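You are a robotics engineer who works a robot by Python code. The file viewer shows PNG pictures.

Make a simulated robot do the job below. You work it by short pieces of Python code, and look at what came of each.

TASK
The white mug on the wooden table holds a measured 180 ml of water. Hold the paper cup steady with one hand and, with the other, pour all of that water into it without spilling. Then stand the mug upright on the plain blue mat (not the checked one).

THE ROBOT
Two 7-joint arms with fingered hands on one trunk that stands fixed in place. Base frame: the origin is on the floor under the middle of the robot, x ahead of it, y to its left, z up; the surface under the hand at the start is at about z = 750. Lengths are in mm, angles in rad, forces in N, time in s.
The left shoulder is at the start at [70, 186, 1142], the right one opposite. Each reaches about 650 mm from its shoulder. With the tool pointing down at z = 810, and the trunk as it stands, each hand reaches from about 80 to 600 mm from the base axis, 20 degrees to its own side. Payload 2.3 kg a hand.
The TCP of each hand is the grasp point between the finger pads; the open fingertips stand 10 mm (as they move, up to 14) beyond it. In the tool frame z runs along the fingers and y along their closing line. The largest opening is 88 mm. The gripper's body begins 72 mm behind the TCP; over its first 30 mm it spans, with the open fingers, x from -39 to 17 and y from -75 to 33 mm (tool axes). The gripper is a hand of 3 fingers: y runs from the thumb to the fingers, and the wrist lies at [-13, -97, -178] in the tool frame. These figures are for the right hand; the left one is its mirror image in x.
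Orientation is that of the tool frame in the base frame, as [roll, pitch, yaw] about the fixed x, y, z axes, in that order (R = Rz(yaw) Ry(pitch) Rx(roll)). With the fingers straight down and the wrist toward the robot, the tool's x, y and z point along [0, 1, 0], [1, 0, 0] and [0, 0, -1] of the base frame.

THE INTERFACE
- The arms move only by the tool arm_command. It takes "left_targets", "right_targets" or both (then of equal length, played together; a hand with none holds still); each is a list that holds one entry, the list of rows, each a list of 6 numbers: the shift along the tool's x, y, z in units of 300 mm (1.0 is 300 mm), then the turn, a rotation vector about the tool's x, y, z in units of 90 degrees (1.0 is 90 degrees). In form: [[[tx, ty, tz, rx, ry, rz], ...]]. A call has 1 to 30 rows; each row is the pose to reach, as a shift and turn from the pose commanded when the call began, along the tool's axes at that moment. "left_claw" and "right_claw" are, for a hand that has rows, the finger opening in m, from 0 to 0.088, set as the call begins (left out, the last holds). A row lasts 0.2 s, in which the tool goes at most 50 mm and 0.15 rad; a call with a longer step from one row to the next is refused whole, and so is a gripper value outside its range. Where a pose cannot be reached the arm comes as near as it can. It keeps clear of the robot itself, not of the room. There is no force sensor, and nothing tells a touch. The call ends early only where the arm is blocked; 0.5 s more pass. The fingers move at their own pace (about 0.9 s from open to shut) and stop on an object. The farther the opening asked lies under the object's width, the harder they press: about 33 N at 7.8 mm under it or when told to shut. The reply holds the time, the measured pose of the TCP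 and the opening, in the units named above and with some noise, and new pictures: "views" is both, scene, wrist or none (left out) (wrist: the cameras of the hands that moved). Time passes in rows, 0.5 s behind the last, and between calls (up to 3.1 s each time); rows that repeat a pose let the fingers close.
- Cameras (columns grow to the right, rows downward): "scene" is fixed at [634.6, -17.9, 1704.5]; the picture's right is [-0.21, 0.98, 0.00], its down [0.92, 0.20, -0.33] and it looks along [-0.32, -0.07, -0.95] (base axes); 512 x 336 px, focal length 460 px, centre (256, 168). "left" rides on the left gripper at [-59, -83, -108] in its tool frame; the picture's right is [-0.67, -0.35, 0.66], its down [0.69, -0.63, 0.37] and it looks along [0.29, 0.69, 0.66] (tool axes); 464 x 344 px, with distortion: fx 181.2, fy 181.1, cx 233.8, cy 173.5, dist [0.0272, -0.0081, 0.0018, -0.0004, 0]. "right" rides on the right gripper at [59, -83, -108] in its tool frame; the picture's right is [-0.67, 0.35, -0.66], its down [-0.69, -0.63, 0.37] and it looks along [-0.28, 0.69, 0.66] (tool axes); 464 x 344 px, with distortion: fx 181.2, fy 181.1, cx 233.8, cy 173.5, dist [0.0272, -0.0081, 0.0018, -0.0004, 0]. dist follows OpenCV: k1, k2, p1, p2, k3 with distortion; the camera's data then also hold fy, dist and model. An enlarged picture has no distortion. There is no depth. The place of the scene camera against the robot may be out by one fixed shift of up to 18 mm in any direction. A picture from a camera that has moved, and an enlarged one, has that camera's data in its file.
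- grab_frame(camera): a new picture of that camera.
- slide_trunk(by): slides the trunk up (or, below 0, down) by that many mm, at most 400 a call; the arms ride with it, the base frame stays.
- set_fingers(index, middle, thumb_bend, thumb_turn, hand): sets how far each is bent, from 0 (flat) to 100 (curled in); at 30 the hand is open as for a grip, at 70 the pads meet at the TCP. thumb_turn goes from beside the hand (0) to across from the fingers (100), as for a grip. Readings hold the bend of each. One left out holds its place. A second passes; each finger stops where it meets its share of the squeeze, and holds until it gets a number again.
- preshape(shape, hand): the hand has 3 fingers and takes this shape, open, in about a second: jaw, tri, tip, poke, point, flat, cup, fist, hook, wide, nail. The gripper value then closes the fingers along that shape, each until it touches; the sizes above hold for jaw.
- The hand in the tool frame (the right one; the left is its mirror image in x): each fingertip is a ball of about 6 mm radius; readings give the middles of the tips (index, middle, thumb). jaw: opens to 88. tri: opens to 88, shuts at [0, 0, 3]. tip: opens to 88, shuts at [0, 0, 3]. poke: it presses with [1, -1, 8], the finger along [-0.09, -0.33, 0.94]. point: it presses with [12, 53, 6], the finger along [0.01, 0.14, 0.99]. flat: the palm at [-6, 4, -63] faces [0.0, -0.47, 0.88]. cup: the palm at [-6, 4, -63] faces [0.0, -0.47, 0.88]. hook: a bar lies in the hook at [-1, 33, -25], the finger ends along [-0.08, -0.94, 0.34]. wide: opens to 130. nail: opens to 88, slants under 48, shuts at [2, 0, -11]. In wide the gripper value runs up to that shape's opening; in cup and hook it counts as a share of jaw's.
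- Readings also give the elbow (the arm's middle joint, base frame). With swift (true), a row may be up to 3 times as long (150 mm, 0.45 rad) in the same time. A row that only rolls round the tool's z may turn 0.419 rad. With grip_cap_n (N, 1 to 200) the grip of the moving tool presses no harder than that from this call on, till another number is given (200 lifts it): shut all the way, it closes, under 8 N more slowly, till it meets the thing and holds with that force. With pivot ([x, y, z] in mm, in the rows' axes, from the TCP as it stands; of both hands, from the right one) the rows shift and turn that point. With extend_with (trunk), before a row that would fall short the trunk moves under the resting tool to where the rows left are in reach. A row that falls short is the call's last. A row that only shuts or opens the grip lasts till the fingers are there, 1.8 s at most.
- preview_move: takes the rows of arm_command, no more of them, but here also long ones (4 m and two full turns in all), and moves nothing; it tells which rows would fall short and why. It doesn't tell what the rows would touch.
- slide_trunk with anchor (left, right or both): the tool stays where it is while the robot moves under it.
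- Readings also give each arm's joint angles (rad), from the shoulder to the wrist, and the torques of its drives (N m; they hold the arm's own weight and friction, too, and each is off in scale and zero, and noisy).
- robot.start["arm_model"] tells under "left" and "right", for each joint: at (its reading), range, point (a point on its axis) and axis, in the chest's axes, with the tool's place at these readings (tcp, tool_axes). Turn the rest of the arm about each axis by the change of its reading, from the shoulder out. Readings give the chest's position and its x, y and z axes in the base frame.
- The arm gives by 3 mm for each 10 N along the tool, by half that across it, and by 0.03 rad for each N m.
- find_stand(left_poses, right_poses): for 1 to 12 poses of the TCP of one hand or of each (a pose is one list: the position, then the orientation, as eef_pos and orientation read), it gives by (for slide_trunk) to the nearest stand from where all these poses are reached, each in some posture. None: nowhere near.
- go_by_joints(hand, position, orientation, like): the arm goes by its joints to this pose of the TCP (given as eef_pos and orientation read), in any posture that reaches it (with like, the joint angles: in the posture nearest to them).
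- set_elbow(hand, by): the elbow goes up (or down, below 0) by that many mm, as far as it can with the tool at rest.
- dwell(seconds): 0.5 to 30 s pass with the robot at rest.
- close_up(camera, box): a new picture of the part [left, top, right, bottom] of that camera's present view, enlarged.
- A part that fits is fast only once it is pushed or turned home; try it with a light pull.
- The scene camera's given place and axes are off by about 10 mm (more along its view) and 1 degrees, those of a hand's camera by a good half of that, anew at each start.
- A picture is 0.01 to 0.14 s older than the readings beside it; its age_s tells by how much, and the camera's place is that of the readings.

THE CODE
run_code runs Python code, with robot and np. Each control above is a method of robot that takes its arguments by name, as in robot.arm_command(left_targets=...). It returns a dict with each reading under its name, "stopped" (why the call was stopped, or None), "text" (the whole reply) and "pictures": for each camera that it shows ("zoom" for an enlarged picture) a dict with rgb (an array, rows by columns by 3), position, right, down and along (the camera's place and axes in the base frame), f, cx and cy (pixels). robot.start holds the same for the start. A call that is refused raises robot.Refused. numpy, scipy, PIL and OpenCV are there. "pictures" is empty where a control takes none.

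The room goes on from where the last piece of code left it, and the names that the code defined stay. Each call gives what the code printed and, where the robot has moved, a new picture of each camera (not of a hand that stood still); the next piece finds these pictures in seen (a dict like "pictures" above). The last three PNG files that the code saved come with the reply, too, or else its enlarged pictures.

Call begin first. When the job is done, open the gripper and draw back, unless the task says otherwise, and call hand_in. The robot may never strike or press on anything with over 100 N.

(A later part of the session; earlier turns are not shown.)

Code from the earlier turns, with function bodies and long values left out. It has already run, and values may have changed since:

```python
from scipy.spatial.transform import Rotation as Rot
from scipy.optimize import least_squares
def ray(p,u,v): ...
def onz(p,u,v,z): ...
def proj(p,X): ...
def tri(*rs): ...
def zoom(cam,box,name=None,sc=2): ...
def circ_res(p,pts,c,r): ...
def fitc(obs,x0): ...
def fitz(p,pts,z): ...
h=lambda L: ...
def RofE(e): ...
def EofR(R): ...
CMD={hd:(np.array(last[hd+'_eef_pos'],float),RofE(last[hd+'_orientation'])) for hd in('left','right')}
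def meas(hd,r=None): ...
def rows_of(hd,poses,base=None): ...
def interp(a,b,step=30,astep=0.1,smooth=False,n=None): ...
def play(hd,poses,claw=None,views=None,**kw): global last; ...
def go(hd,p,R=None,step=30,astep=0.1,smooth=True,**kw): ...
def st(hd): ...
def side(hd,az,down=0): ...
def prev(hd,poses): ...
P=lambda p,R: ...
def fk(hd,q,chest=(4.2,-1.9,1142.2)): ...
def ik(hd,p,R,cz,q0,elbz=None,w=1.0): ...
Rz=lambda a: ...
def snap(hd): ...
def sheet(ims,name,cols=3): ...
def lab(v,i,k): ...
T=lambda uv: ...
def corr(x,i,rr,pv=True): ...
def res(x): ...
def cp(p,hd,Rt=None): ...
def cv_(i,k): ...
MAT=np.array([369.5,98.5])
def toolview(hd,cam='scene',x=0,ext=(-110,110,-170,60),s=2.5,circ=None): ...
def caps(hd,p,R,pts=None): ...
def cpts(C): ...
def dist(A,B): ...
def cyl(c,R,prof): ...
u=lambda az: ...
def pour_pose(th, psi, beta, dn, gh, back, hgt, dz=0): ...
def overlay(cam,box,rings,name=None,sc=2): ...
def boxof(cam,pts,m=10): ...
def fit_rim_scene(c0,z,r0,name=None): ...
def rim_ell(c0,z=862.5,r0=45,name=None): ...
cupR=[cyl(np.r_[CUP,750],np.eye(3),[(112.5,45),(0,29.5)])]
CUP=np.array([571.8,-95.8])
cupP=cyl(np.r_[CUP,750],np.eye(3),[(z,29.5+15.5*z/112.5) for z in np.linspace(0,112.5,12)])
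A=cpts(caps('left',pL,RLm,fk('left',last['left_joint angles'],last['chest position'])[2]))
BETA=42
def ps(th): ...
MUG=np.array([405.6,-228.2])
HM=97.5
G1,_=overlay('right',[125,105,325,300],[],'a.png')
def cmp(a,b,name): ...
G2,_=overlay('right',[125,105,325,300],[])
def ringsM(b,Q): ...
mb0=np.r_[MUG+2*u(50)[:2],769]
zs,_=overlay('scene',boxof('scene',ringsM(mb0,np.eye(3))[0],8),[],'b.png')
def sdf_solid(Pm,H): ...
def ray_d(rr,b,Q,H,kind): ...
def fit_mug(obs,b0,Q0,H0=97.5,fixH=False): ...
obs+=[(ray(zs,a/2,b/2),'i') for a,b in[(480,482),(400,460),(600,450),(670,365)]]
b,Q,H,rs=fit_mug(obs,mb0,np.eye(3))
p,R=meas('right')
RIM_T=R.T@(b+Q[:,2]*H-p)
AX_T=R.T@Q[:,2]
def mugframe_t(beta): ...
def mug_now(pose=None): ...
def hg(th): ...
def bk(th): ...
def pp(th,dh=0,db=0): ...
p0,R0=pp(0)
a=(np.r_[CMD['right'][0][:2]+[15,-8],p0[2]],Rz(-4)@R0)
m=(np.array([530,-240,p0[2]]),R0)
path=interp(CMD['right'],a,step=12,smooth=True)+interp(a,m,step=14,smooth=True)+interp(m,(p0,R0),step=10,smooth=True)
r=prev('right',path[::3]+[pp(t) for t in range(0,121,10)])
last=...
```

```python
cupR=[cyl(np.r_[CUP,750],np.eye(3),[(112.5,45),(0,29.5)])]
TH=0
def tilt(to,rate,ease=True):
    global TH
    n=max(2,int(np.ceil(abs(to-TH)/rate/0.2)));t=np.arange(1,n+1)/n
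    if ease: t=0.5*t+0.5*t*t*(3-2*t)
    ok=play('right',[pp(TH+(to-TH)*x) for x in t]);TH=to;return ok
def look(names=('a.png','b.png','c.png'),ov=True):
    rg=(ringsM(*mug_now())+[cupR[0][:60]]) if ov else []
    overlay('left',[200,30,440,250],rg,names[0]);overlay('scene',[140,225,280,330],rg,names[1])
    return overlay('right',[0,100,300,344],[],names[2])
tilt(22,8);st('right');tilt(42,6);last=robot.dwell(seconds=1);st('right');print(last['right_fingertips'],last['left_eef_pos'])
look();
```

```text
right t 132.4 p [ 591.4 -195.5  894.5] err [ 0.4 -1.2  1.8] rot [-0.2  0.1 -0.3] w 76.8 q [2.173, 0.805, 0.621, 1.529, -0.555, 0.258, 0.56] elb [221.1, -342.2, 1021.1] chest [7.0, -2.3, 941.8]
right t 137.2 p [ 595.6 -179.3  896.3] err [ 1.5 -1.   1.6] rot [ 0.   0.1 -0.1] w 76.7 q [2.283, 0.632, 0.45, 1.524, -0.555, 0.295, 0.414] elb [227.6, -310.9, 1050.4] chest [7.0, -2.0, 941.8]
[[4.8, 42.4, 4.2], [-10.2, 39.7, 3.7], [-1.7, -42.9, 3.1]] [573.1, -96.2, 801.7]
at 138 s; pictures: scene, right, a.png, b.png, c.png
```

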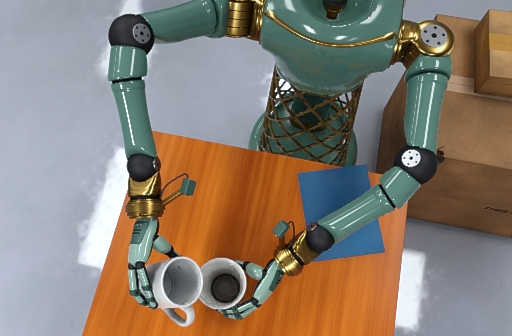

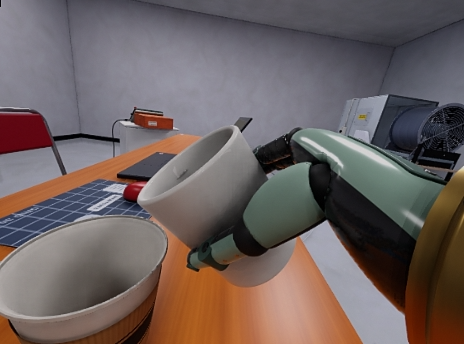

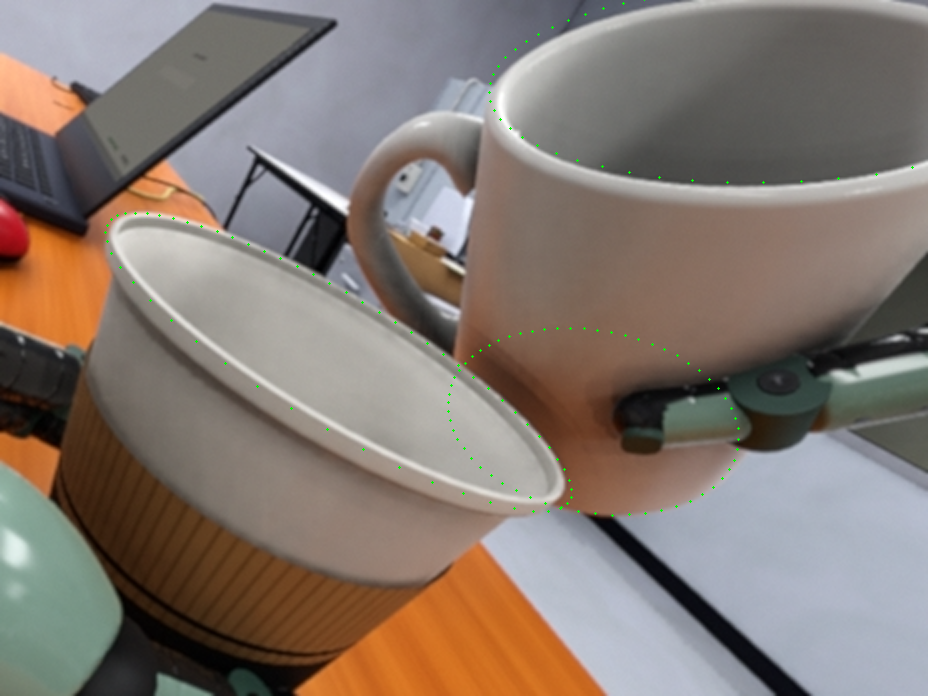

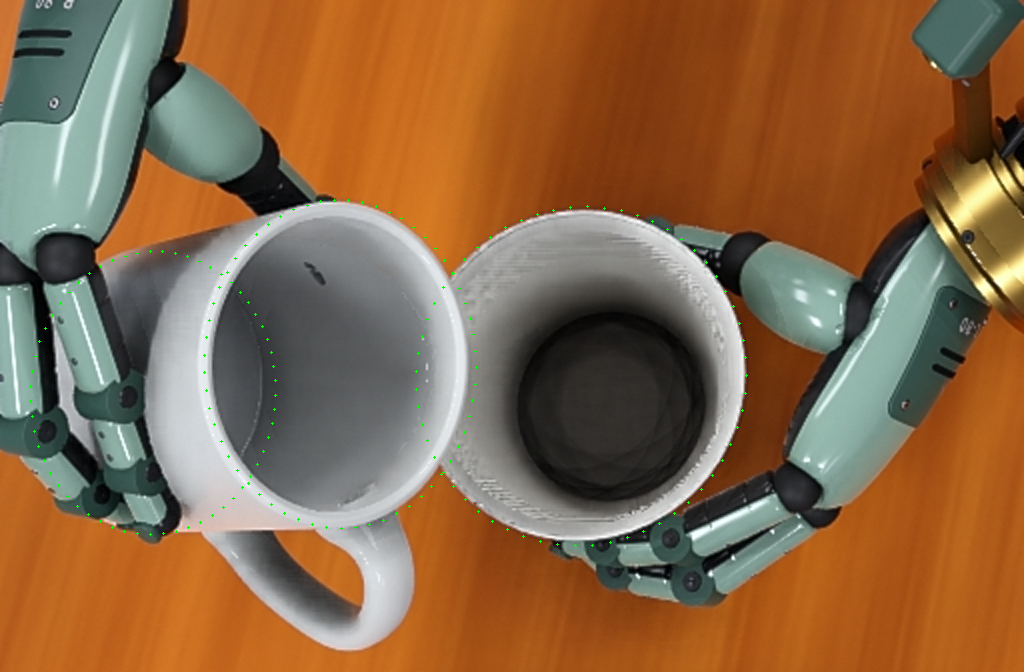

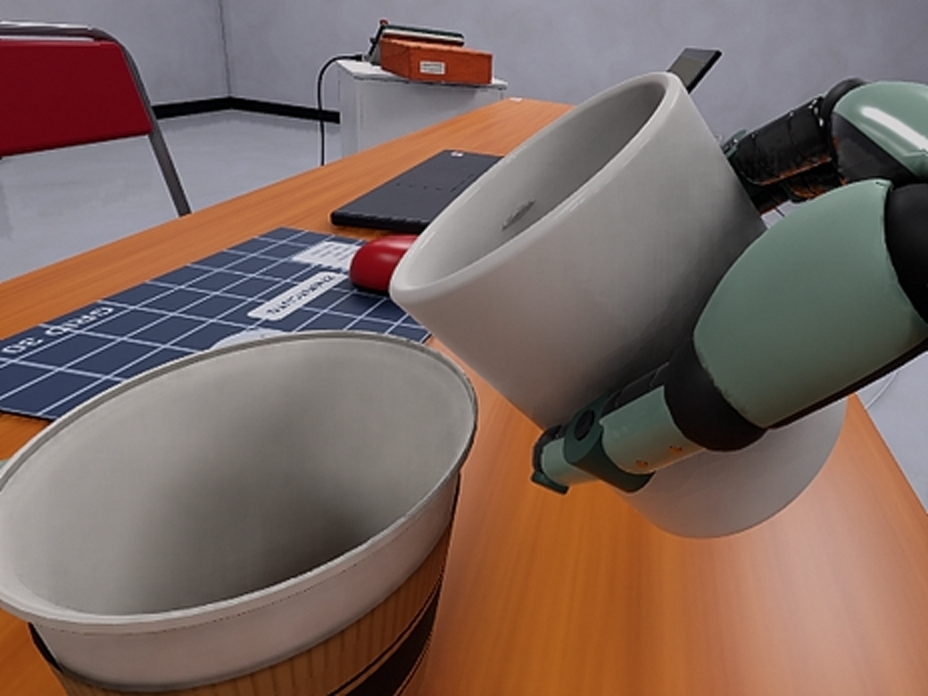

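```python
q=np.array(last['right_joint angles'])
for th in range(42,121,3):
    q,e,pts=ik('right',*pp(th),last['chest position'][2],q)
    if th%6==0: print(th,q.round(2),round(e,1),pts[3].round())
prev('right',[pp(t) for t in np.arange(45,121,3)]);
```

```text
42 [ 2.24  0.63  0.48  1.48 -0.58  0.27  0.43] 0.0 [ 233. -313. 1043.]
48 [ 2.26  0.58  0.43  1.48 -0.58  0.29  0.38] 0.0 [ 235. -304. 1051.]
54 [ 2.3   0.52  0.37  1.49 -0.55  0.33  0.33] 0.0 [ 235. -293. 1061.]
60 [ 2.34  0.44  0.29  1.51 -0.51  0.37  0.28] 0.0 [ 236. -279. 1071.]
66 [ 2.37  0.37  0.23  1.54 -0.46  0.41  0.23] 0.0 [ 235. -264. 1081.]
72 [ 2.41  0.29  0.17  1.56 -0.42  0.45  0.17] 0.0 [ 235. -248. 1090.]
78 [ 2.43  0.21  0.11  1.58 -0.37  0.48  0.12] 0.0 [ 233. -232. 1097.]
84 [ 2.45  0.13  0.07  1.6  -0.32  0.52  0.07] 0.0 [ 232. -214. 1102.]
90 [ 2.47  0.04  0.02  1.63 -0.27  0.55  0.02] 0.0 [ 230. -196. 1106.]
96 [ 2.49 -0.05 -0.02  1.65 -0.22  0.58 -0.03] 0.0 [ 227. -177. 1109.]
102 [ 2.5  -0.13 -0.05  1.67 -0.17  0.61 -0.08] 0.0 [ 224. -158. 1110.]
108 [ 2.51 -0.22 -0.09  1.69 -0.12  0.64 -0.14] 0.0 [ 220. -139. 1109.]
114 [ 2.52 -0.31 -0.12  1.71 -0.07  0.66 -0.19] 0.0 [ 216. -120. 1106.]
120 [ 2.52 -0.4  -0.15  1.72 -0.02  0.69 -0.24] 0.0 [ 212. -102. 1101.]
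every row is in reach
right fingertips at the last pose, as now bent (base frame): [[611.0, -99.0, 954.0], [612.0, -112.0, 962.0], [560.0, -149.0, 910.0]]
at 138 s; pictures: scene
```

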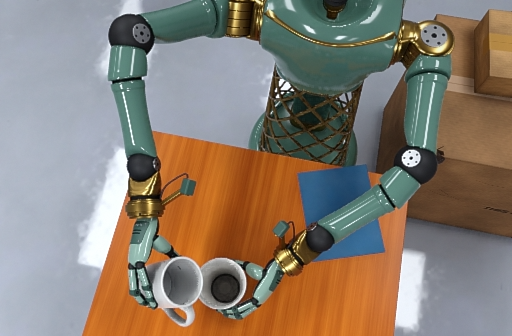

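```python
tilt(28,6);st('right')
last=robot.set_elbow(hand='right',by=-45);print(last['stopped']);st('right')
last=robot.set_elbow(hand='right',by=-45);print(last['stopped']);st('right')
print(last['left_eef_pos'],last['right_fingertips'])
```

```text
right t 140.8 p [ 594.2 -191.1  897.1] err [ 1.8 -0.5  1.6] rot [-0.  -0.2  0.1] w 76.8 q [2.197, 0.77, 0.595, 1.513, -0.574, 0.248, 0.515] elb [220.2, -332.7, 1027.2] chest [7.1, -2.3, 941.8]
None
right t 142.1 p [ 593.5 -190.7  897.1] err [ 1.1 -0.1  1.6] rot [ 0.3 -0.2  0.1] w 76.8 q [1.934, 0.93, 1.061, 1.52, 0.302, 0.215, -0.639] elb [218.5, -358.2, 986.4] chest [7.5, -1.1, 943.0]
None
right t 143.3 p [ 594.2 -192.   896.8] err [ 1.8 -1.4  1.3] rot [-0.   0.1 -0.1] w 76.8 q [1.642, 0.979, 1.524, 1.513, 0.806, 0.332, -1.354] elb [213.6, -363.7, 946.6] chest [6.8, -2.3, 937.8]
[573.2, -96.3, 802.0] [[3.8, 42.0, 3.7], [-10.2, 39.7, 3.7], [-0.8, -42.3, 2.4]]
at 143 s; pictures: scene, right
```

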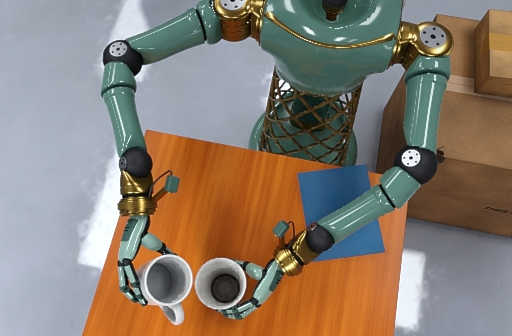

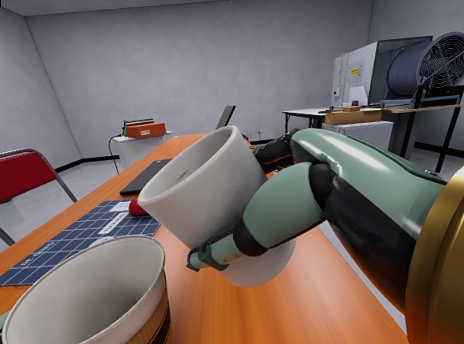

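```python
tilt(45,6);last=robot.dwell(seconds=1);st('right');print(last['right_fingertips'],last['left_eef_pos'],last['left_grip_width'],last['left_fingertips'])
prev('right',[pp(t) for t in np.arange(46.5,121,3)]);
look();
```

```text
right t 148.8 p [ 595.7 -175.6  896.4] err [ 1.5 -0.5  2. ] rot [-0.   0.1 -0.2] w 76.8 q [1.742, 0.922, 1.424, 1.529, 0.728, 0.391, -1.501] elb [222.3, -353.9, 961.2] chest [6.7, -2.0, 938.0]
[[3.8, 42.0, 3.7], [-10.2, 39.7, 3.7], [-0.8, -42.3, 2.4]] [573.0, -96.2, 801.8] 66.3 [[-5.0, 39.8, 2.6], [9.3, 39.6, 4.3], [-0.2, -41.3, 2.4]]
every row is in reach
right fingertips at the last pose, as now bent (base frame): [[612.0, -102.0, 955.0], [613.0, -115.0, 961.0], [561.0, -151.0, 909.0]]
at 149 s; pictures: scene, right, a.png, b.png, c.png
```

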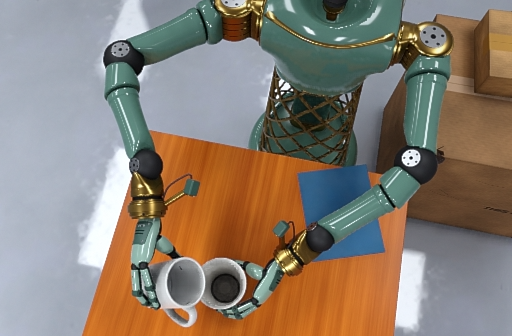

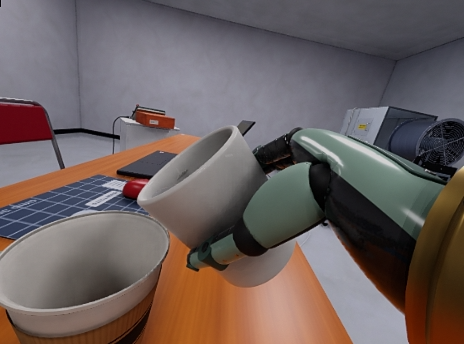

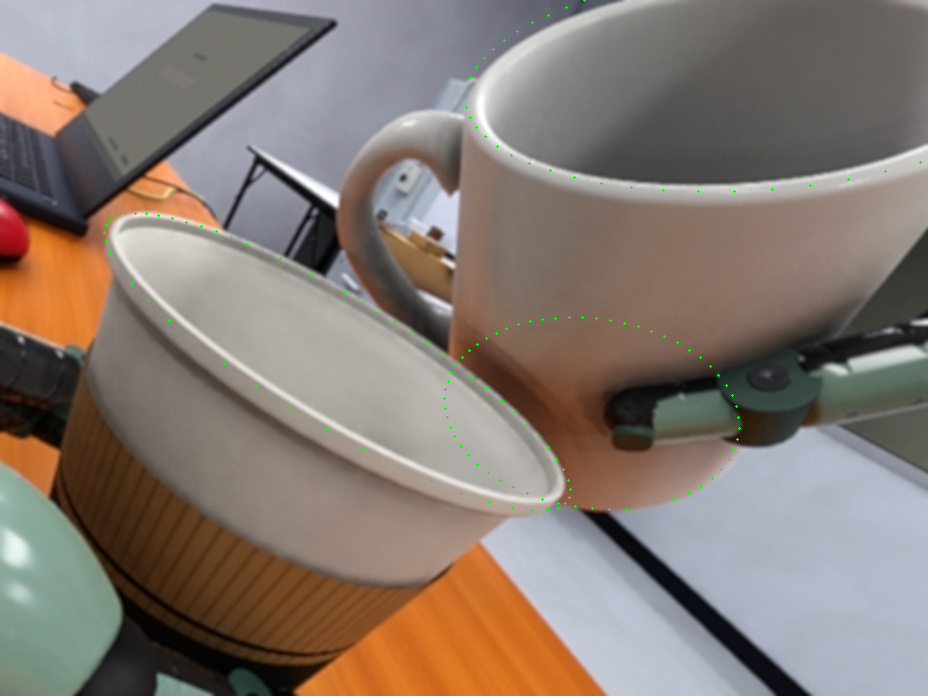

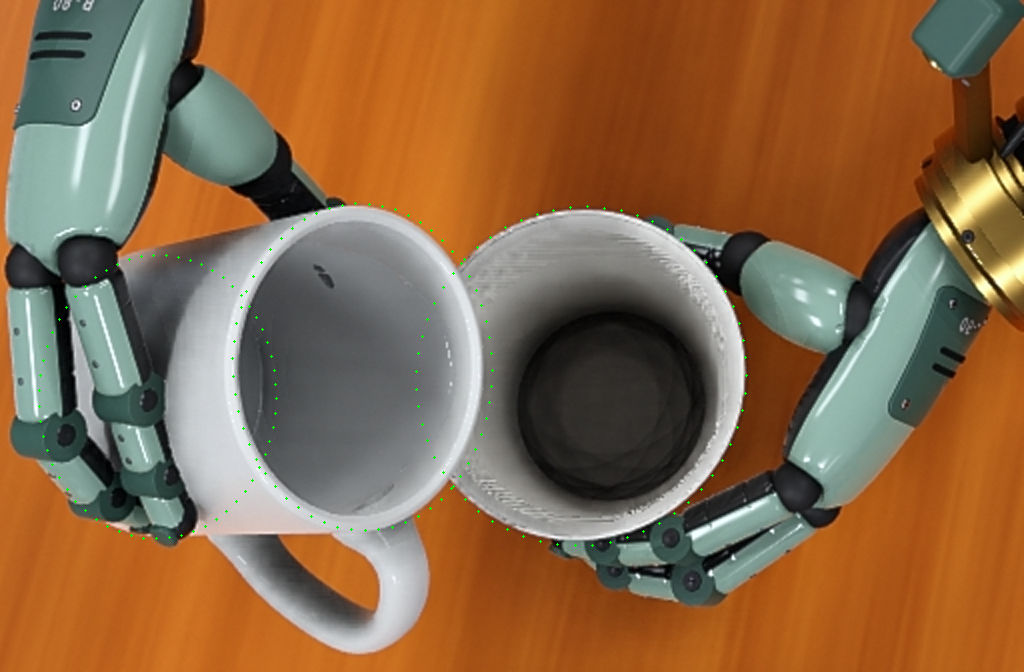

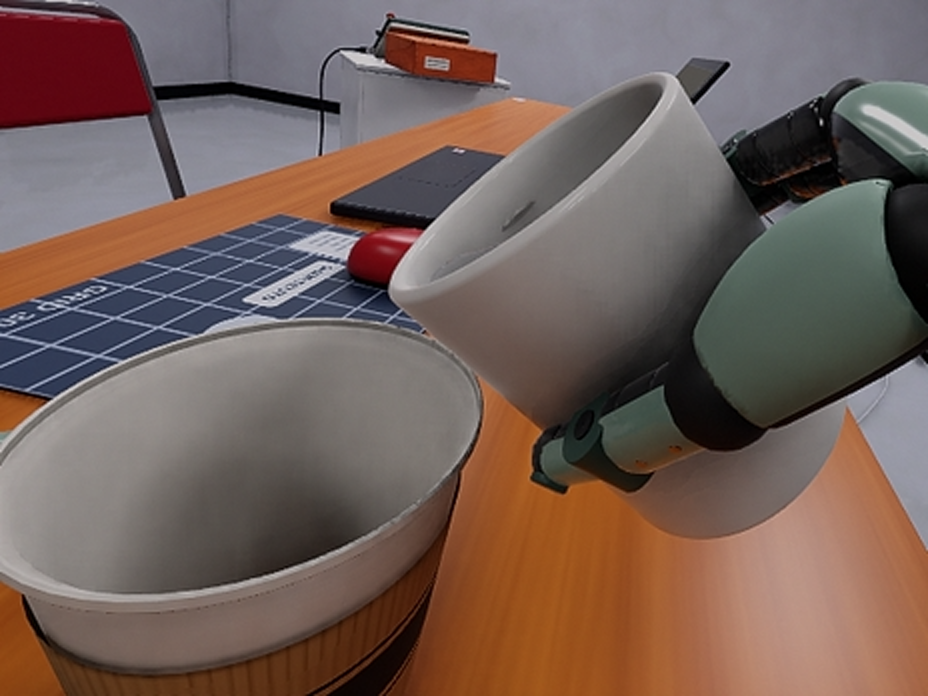

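```python
ths=np.linspace(45,86,31)[1:]
ok=play('right',[pp(t,db=-1) for t in ths]);TH=86
st('right');print(last['right_fingertips'],last['left_eef_pos'],last['left_grip_width'])
look(ov=False);
```

```text
right t 155.3 p [ 592.5 -157.5  915.3] err [0.5 0.6 1.3] rot [-0.2  0.  -0.2] w 77.6 q [1.916, 0.796, 1.295, 1.649, 0.482, 0.674, -1.813] elb [240.9, -330.7, 988.2] chest [8.6, -0.9, 936.8]
[[4.7, 42.5, 4.1], [-9.5, 40.2, 5.2], [0.4, -42.6, 2.5]] [572.9, -96.1, 801.8] 66.3
at 156 s; pictures: scene, right, a.png, b.png, c.png
```

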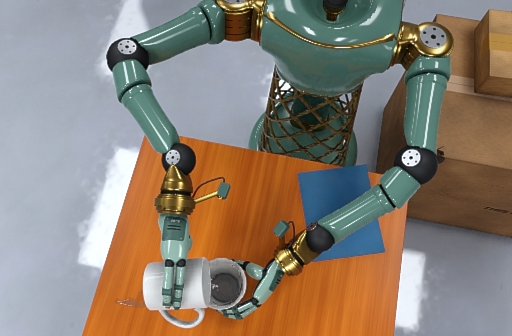

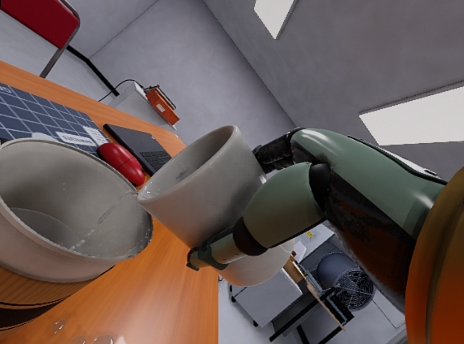

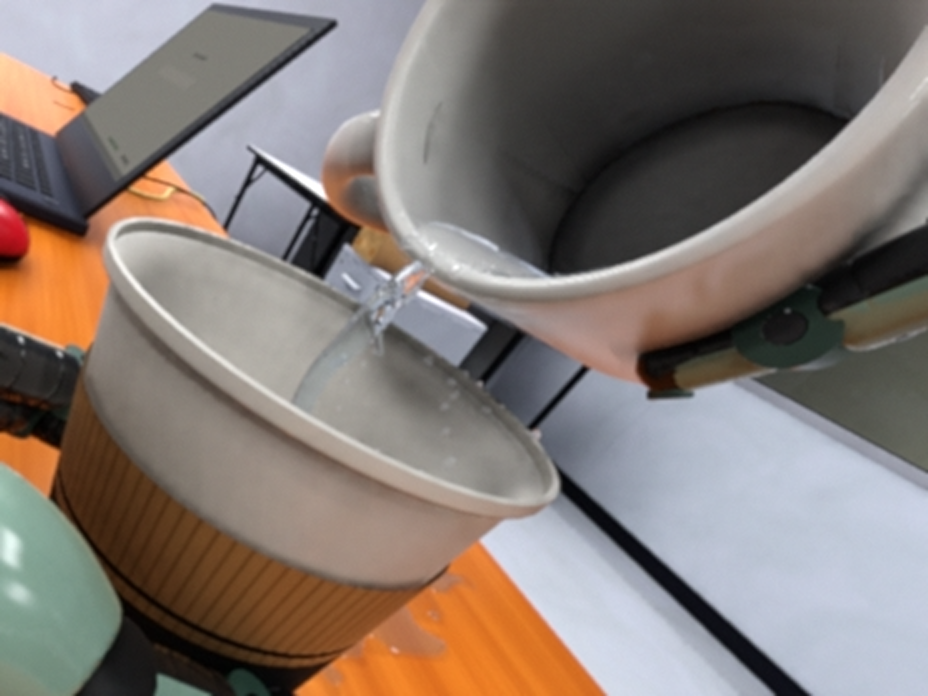

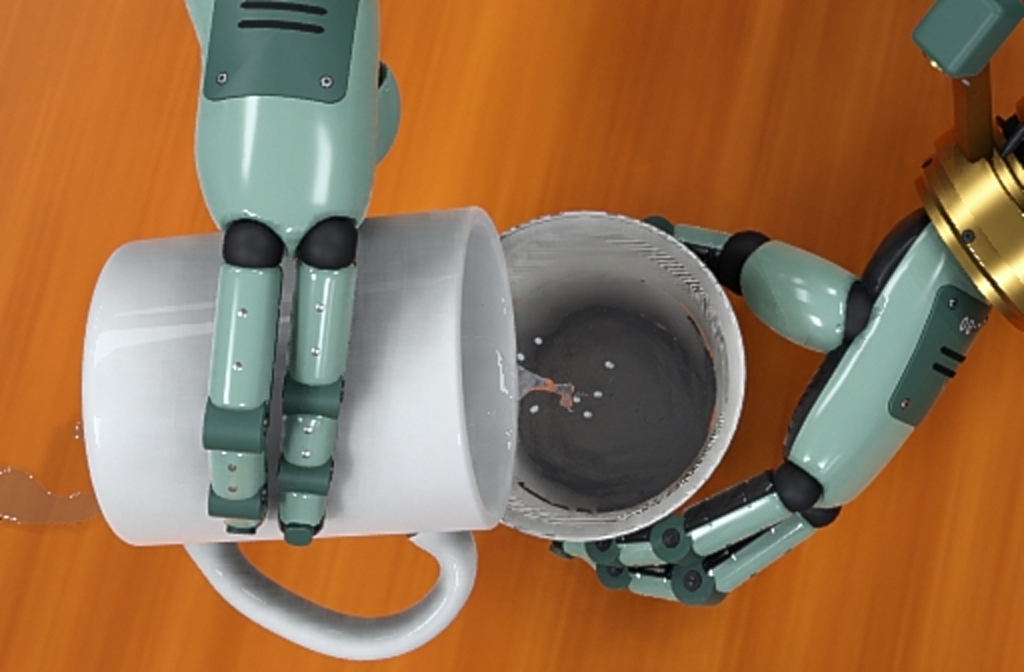

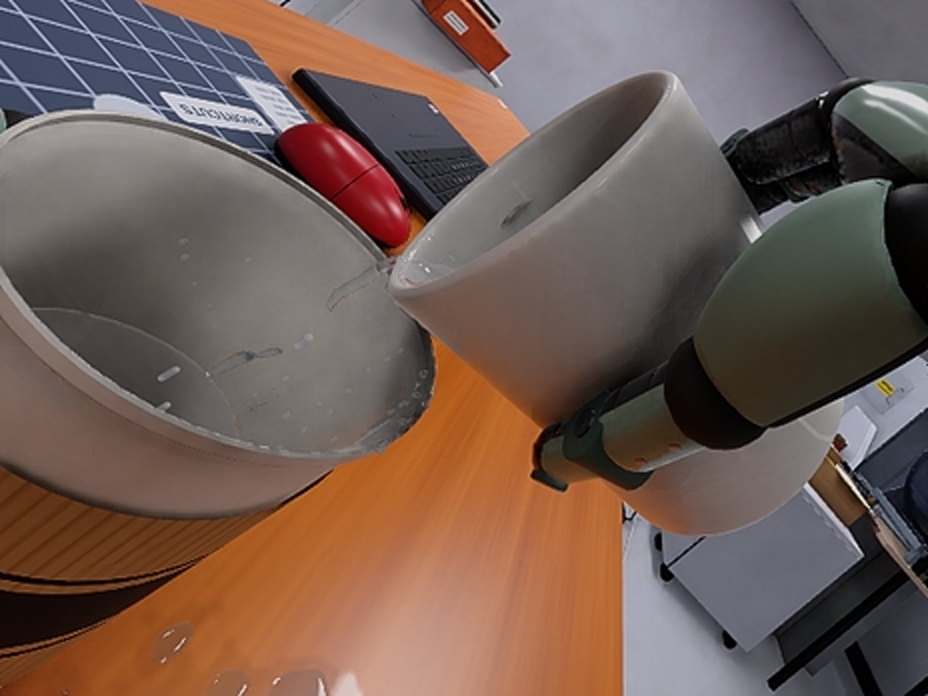

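```python
ths=np.r_[90,94,98,np.linspace(101,116,8)]
ok=play('right',[pp(t,db=-3) for t in ths]);TH=116
last=robot.dwell(seconds=4)
st('right');print(last['right_fingertips'],last['left_eef_pos'],last['left_grip_width'])
overlay('left',[200,30,440,250],[],'a.png');overlay('scene',[90,230,280,336],[],'b.png');overlay('right',[0,60,330,344],[],'c.png');
```

```text
right t 166.0 p [ 583.8 -126.   933.5] err [ 1.1 -0.   0.8] rot [-0.2  0.  -0.2] w 77.5 q [2.014, 0.63, 1.192, 1.745, 0.326, 0.925, -2.035] elb [249.4, -305.0, 1013.5] chest [8.3, -0.4, 937.2]
[[4.7, 42.5, 4.1], [-9.0, 41.3, 4.9], [-0.9, -41.3, 3.6]] [572.7, -96.0, 801.9] 68.4
at 166 s; pictures: scene, right, a.png, b.png, c.png
```

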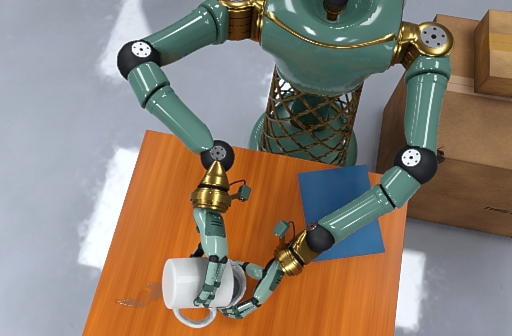

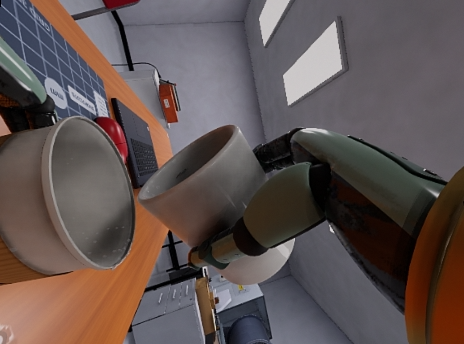

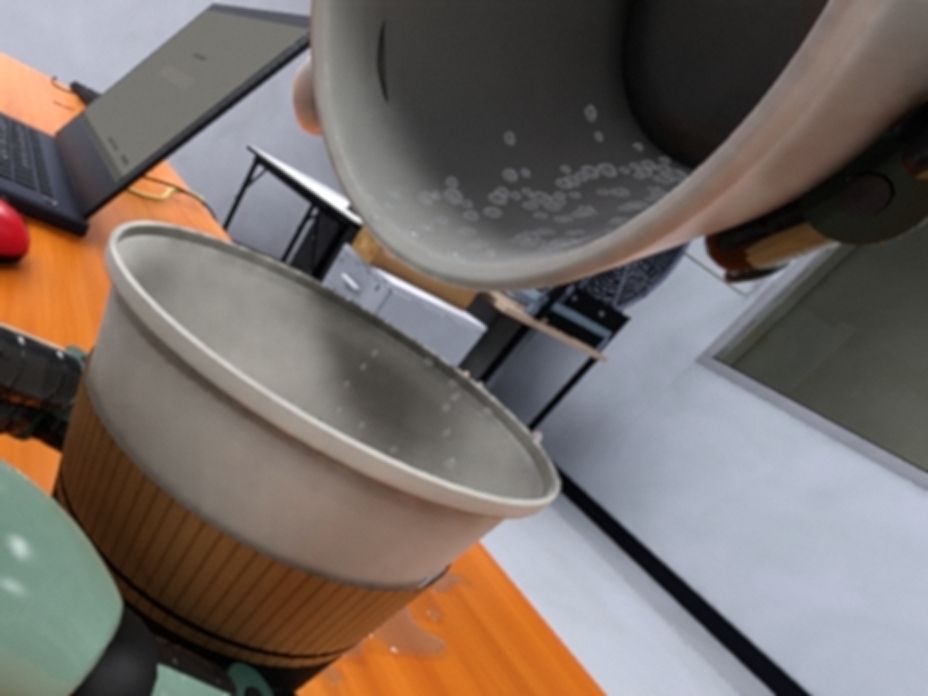

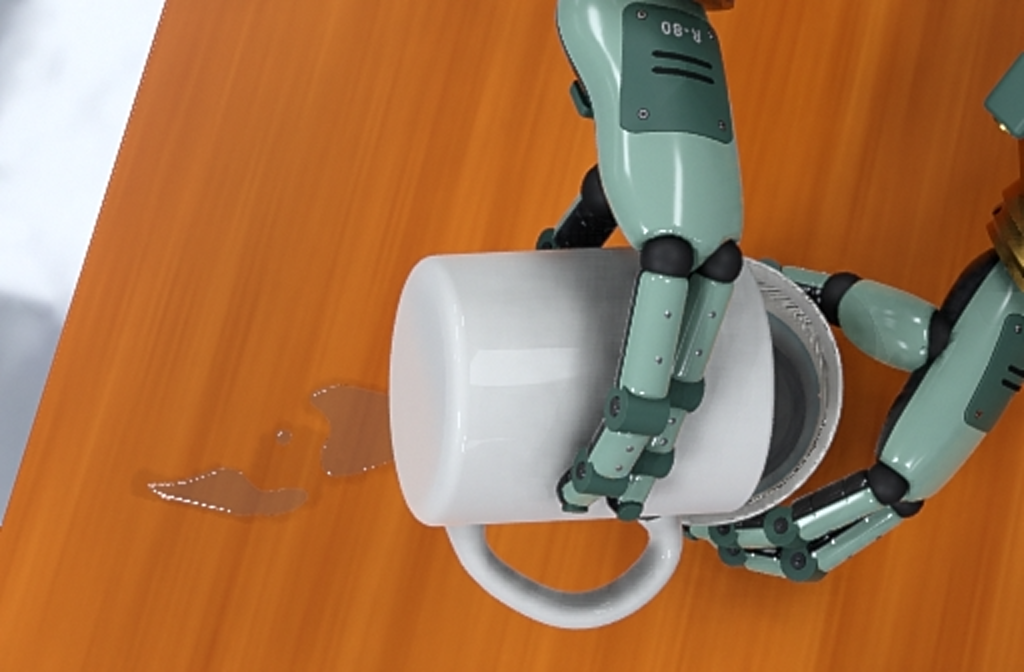

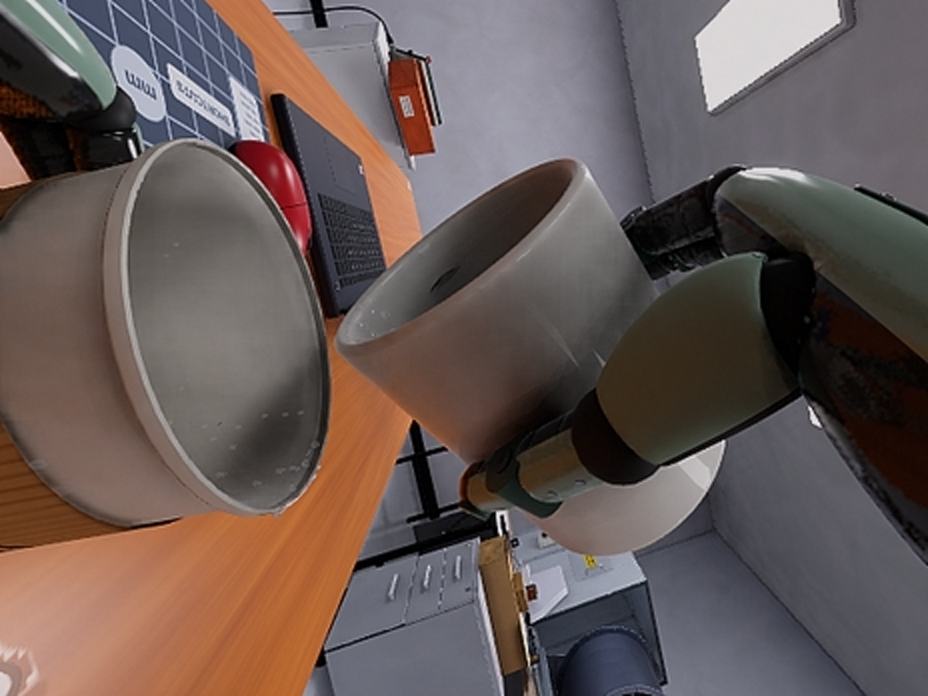

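```python
last=robot.dwell(seconds=5)
overlay('left',[230,0,464,200],[],'a.png')
play('right',[pp(t,dh=min(8,(116-t)*0.4),db=-3) for t in np.linspace(116,0,46)[1:]]);TH=0
last=robot.dwell(seconds=1);st('right')
G4,_=overlay('right',[125,105,325,300],[]);cmp(G1,G4,'c.png')
zc,_=overlay('scene',[120,235,270,336],[],'b.png');
```

```text
right t 182.0 p [ 584.1 -200.7  895. ] err [ 0.2 -0.8  1. ] rot [ 0.1 -0.1 -0. ] w 77.3 q [1.314, 1.042, 1.847, 1.592, 0.564, 0.314, -0.799] elb [202.3, -370.0, 909.4] chest [7.6, -2.9, 939.7]
at 182 s; pictures: scene, right, a.png, c.png, b.png
```

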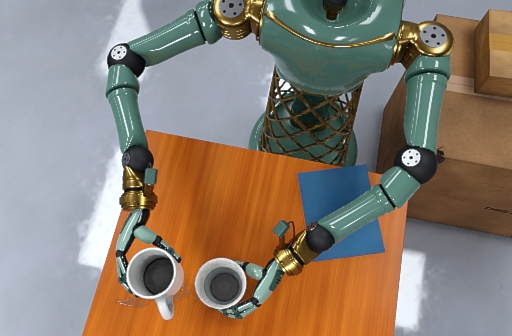

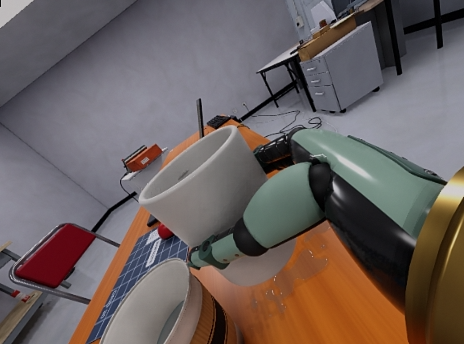

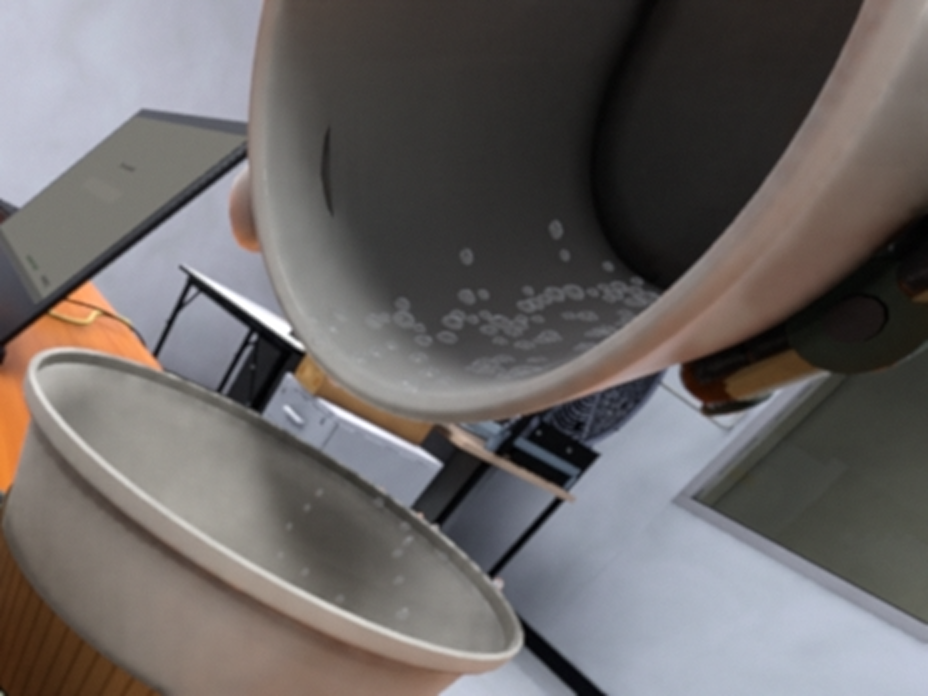

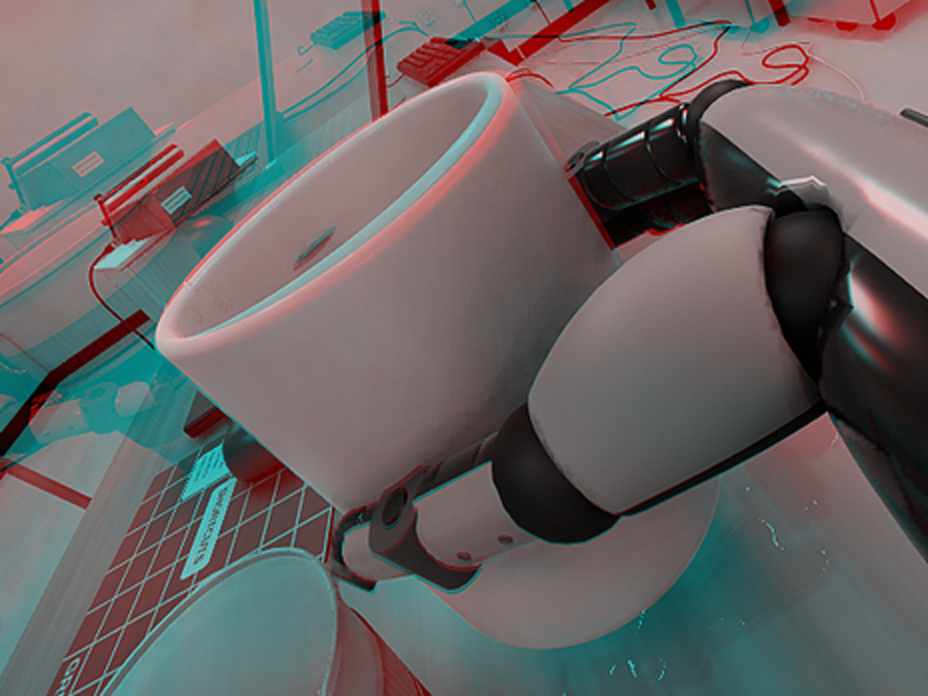

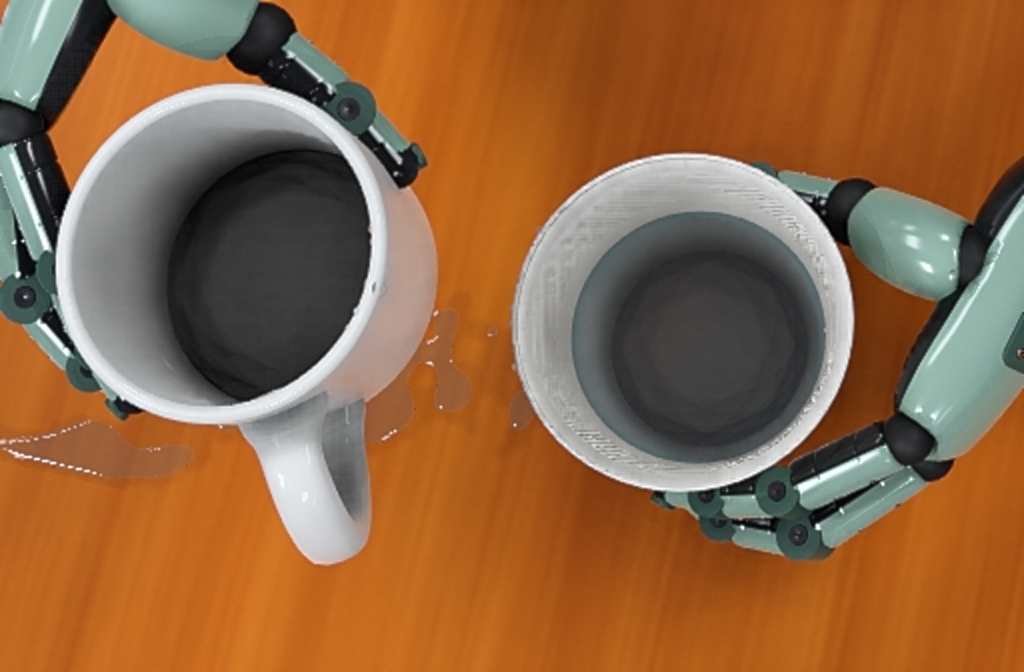

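```python
play('left',[CMD['left']]*4,claw=0.085);play('left',[CMD['left']]*4,claw=0.12);print(last['left_fingertips'],rim_ell(CUP))
p,R=CMD['left']
a=(p-90*u(-81)+[0,0,6],R);b_=(a[0]+[-25,50,90],R);c=(np.array([470,330,930.]),side('left',-45,20))
path=interp(CMD['left'],a,step=14,smooth=True)+interp(a,b_,step=25,smooth=True)+interp(b_,c,step=35,smooth=True)
r=prev('left',path[1::2]+[c])
if 'every row' in r['text']: play('left',path);st('left');st('right');print(rim_ell(CUP))
```

```text
[[-4.6, 65.2, -7.8], [9.8, 65.6, -6.7], [0.0, -66.1, -8.4]] (array([571. , -96.7,  45.2,   0. ,  -0. ]), 60, np.float64(0.04))
every row is in reach
left fingertips at the last pose, as now bent (base frame): [[512.0, 380.0, 937.0], [510.0, 384.0, 923.0], [418.0, 289.0, 933.0]]
left t 192.3 p [471.7 330.6 930.9] err [1.7 0.6 0.9] rot [-0.3 -0.1 -0.2] w 120.2 q [2.953, 0.592, -0.55, 1.93, -1.272, 0.621, 1.871] elb [125.7, 324.0, 1116.8] chest [4.6, -0.6, 936.8]
right t 192.3 p [ 584.6 -200.7  896.6] err [ 0.7 -0.8  2.6] rot [-0.  -0.1 -0.1] w 77.2 q [1.323, 1.04, 1.836, 1.581, 0.576, 0.307, -0.806] elb [201.0, -374.3, 909.3] chest [4.6, -0.6, 936.8]
(array([571. , -96.7,  45.2,   0. ,   0. ]), 60, np.float64(0.05))
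at 192 s; pictures: scene, left, 300_zoom.png, 304_zoom.png
```

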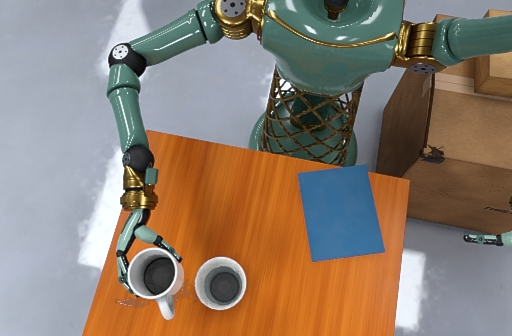

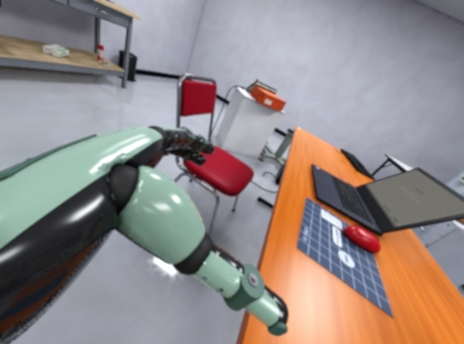

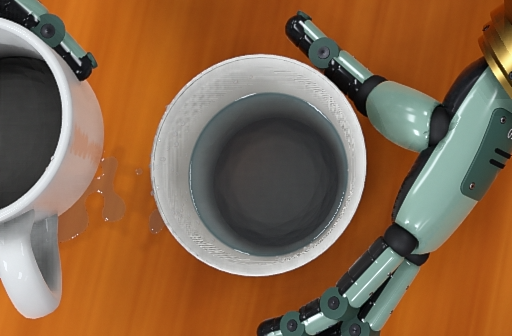

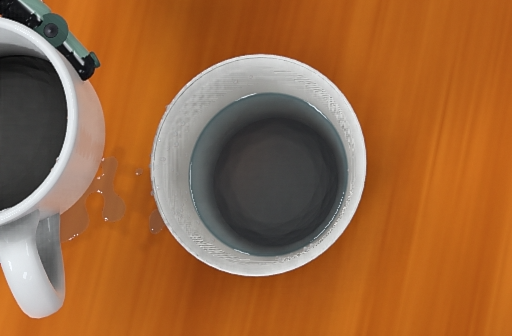

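```python
def upright(xy,zbase,az):
    d=u(az+BETA);Q=np.stack([d,np.cross([0,0,1],d),[0,0,1]],1);R=Q@mugframe_t(BETA).T
    return np.r_[xy,zbase+HM]-R@RIM_T,R
PL=MAT+[6,-2]
W=[CMD['right'],upright([560,-220],880,54),upright([440,-170],880,62),upright([400,-20],865,82),upright(PL,840,92),upright(PL,768,92)]
path=[]
for a,b_ in zip(W,W[1:]): path+=interp(a,b_,step=22,astep=0.08,smooth=True)
r=prev('right',path[1::2][:29]+[upright(PL,753,92)]);print(len(path))
if 'every row' in r['text']:
    play('right',path[:-5]);st('right')
    if last['right_elbow'][2]>870: play('right',path[-5:]);last=robot.dwell(seconds=1);st('right')
    print(mug_now()[0])
    overlay('scene',[280,150,400,270],ringsM(*mug_now()),'a.png');
```

```text
every row is in reach
right fingertips at the last pose, as now bent (base frame): [[422.0, 102.0, 805.0], [420.0, 100.0, 792.0], [338.0, 97.0, 800.0]]
38
right t 200.5 p [379.9  94.2 890.3] err [ 2.3 -1.8  1.3] rot [-0.3  0.1 -0.2] w 77.4 q [1.271, 0.59, 1.782, 2.222, 0.283, 0.721, -0.585] elb [264.9, -291.9, 876.4] chest [4.5, 2.1, 933.8]
right t 202.7 p [380.9  95.3 816.7] err [ 3.3 -0.7 -0.3] rot [-0.3  0.1 -0.2] w 77.5 q [0.974, 0.581, 1.763, 2.117, -0.016, 0.576, -0.593] elb [240.4, -295.0, 824.6] chest [3.3, 2.0, 937.5]
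[378.78586966  95.5922283  767.66389155]
at 203 s; pictures: scene, right, a.png
```

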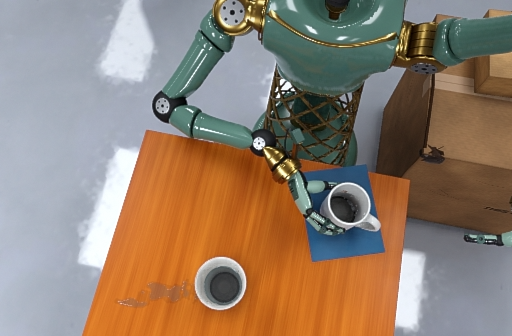

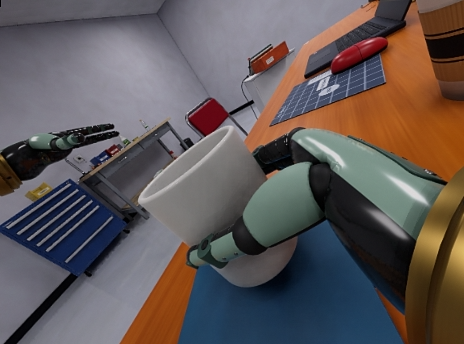

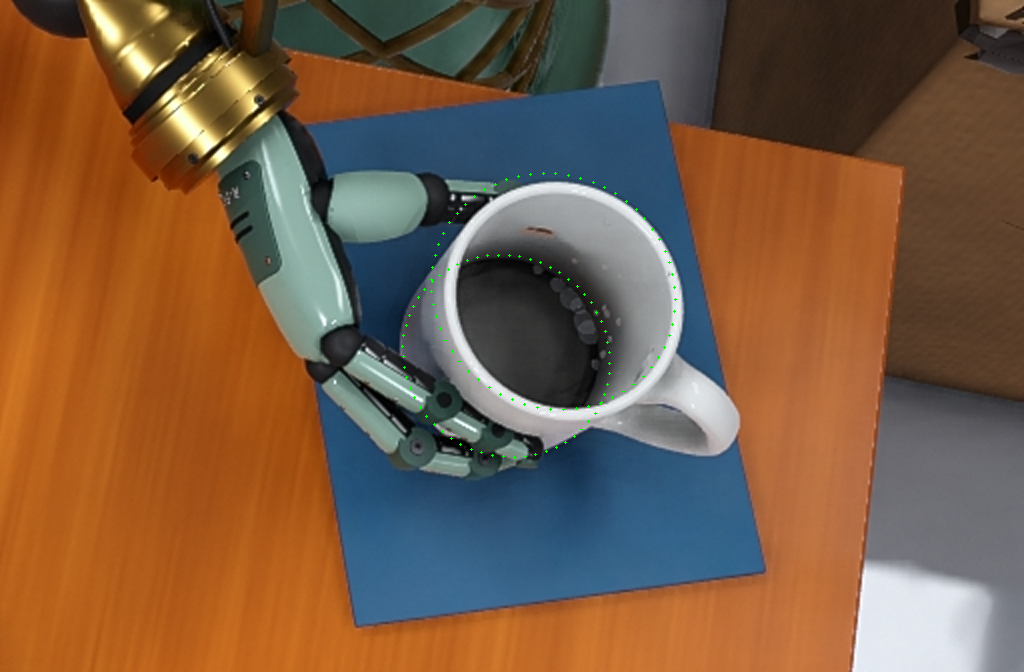

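```python
last=robot.set_elbow(hand='right',by=60);print(last['stopped']);st('right');print(mug_now()[0],last['right_joint torques'])
Gp,_=overlay('right',[125,105,325,300],[])
for zb in(758,755,753,751.5):
    go('right',*upright(PL+[-3,0],zb,92),step=2.5);print(zb,mug_now()[0].round(1),last['right_joint torques'],last['right_fingertips'],last['right_elbow'])
Gq,_=overlay('right',[125,105,325,300],[],'a.png');cmp(Gp,Gq,'b.png')
```

```text
None
right t 203.7 p [380.5  96.4 816.7] err [ 2.9  0.4 -0.3] rot [-0.3  0.  -0.2] w 77.7 q [1.344, 0.578, 1.356, 2.117, -0.337, 0.635, -0.012] elb [267.2, -291.0, 886.4] chest [3.5, 2.2, 937.4]
[378.40483978  96.69245628 767.66307871] [6.26, -0.77, 4.39, 1.52, -0.59, 0.17, 0.03]
758 [373.7  96.3 757.9] [5.81, -0.84, 4.3, 1.18, -0.66, 0.13, -0.02] [[4.2, 43.1, 4.4], [-10.2, 40.7, 5.2], [-1.1, -41.2, 3.0]] [264.8, -292.6, 877.5]
755 [374.6  95.1 755.8] [4.89, -1.13, 3.26, 1.08, -0.4, -0.22, -0.07] [[4.2, 43.1, 4.4], [-10.2, 40.7, 5.2], [-1.8, -40.7, 2.8]] [263.0, -295.3, 875.6]
753 [374.7  94.9 755.4] [3.66, -1.43, 2.07, 0.92, -0.21, -0.39, -0.14] [[4.2, 43.1, 4.4], [-10.2, 40.7, 5.2], [-0.3, -40.8, 4.0]] [263.7, -293.5, 875.1]
751.5 [373.6  94.1 754.1] [3.13, -1.42, 1.39, 0.96, -0.05, -0.55, -0.17] [[4.2, 43.1, 4.4], [-8.7, 40.6, 4.9], [0.1, -41.0, 3.0]] [268.2, -291.7, 874.6]
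at 207 s; pictures: scene, right, a.png, b.png
```

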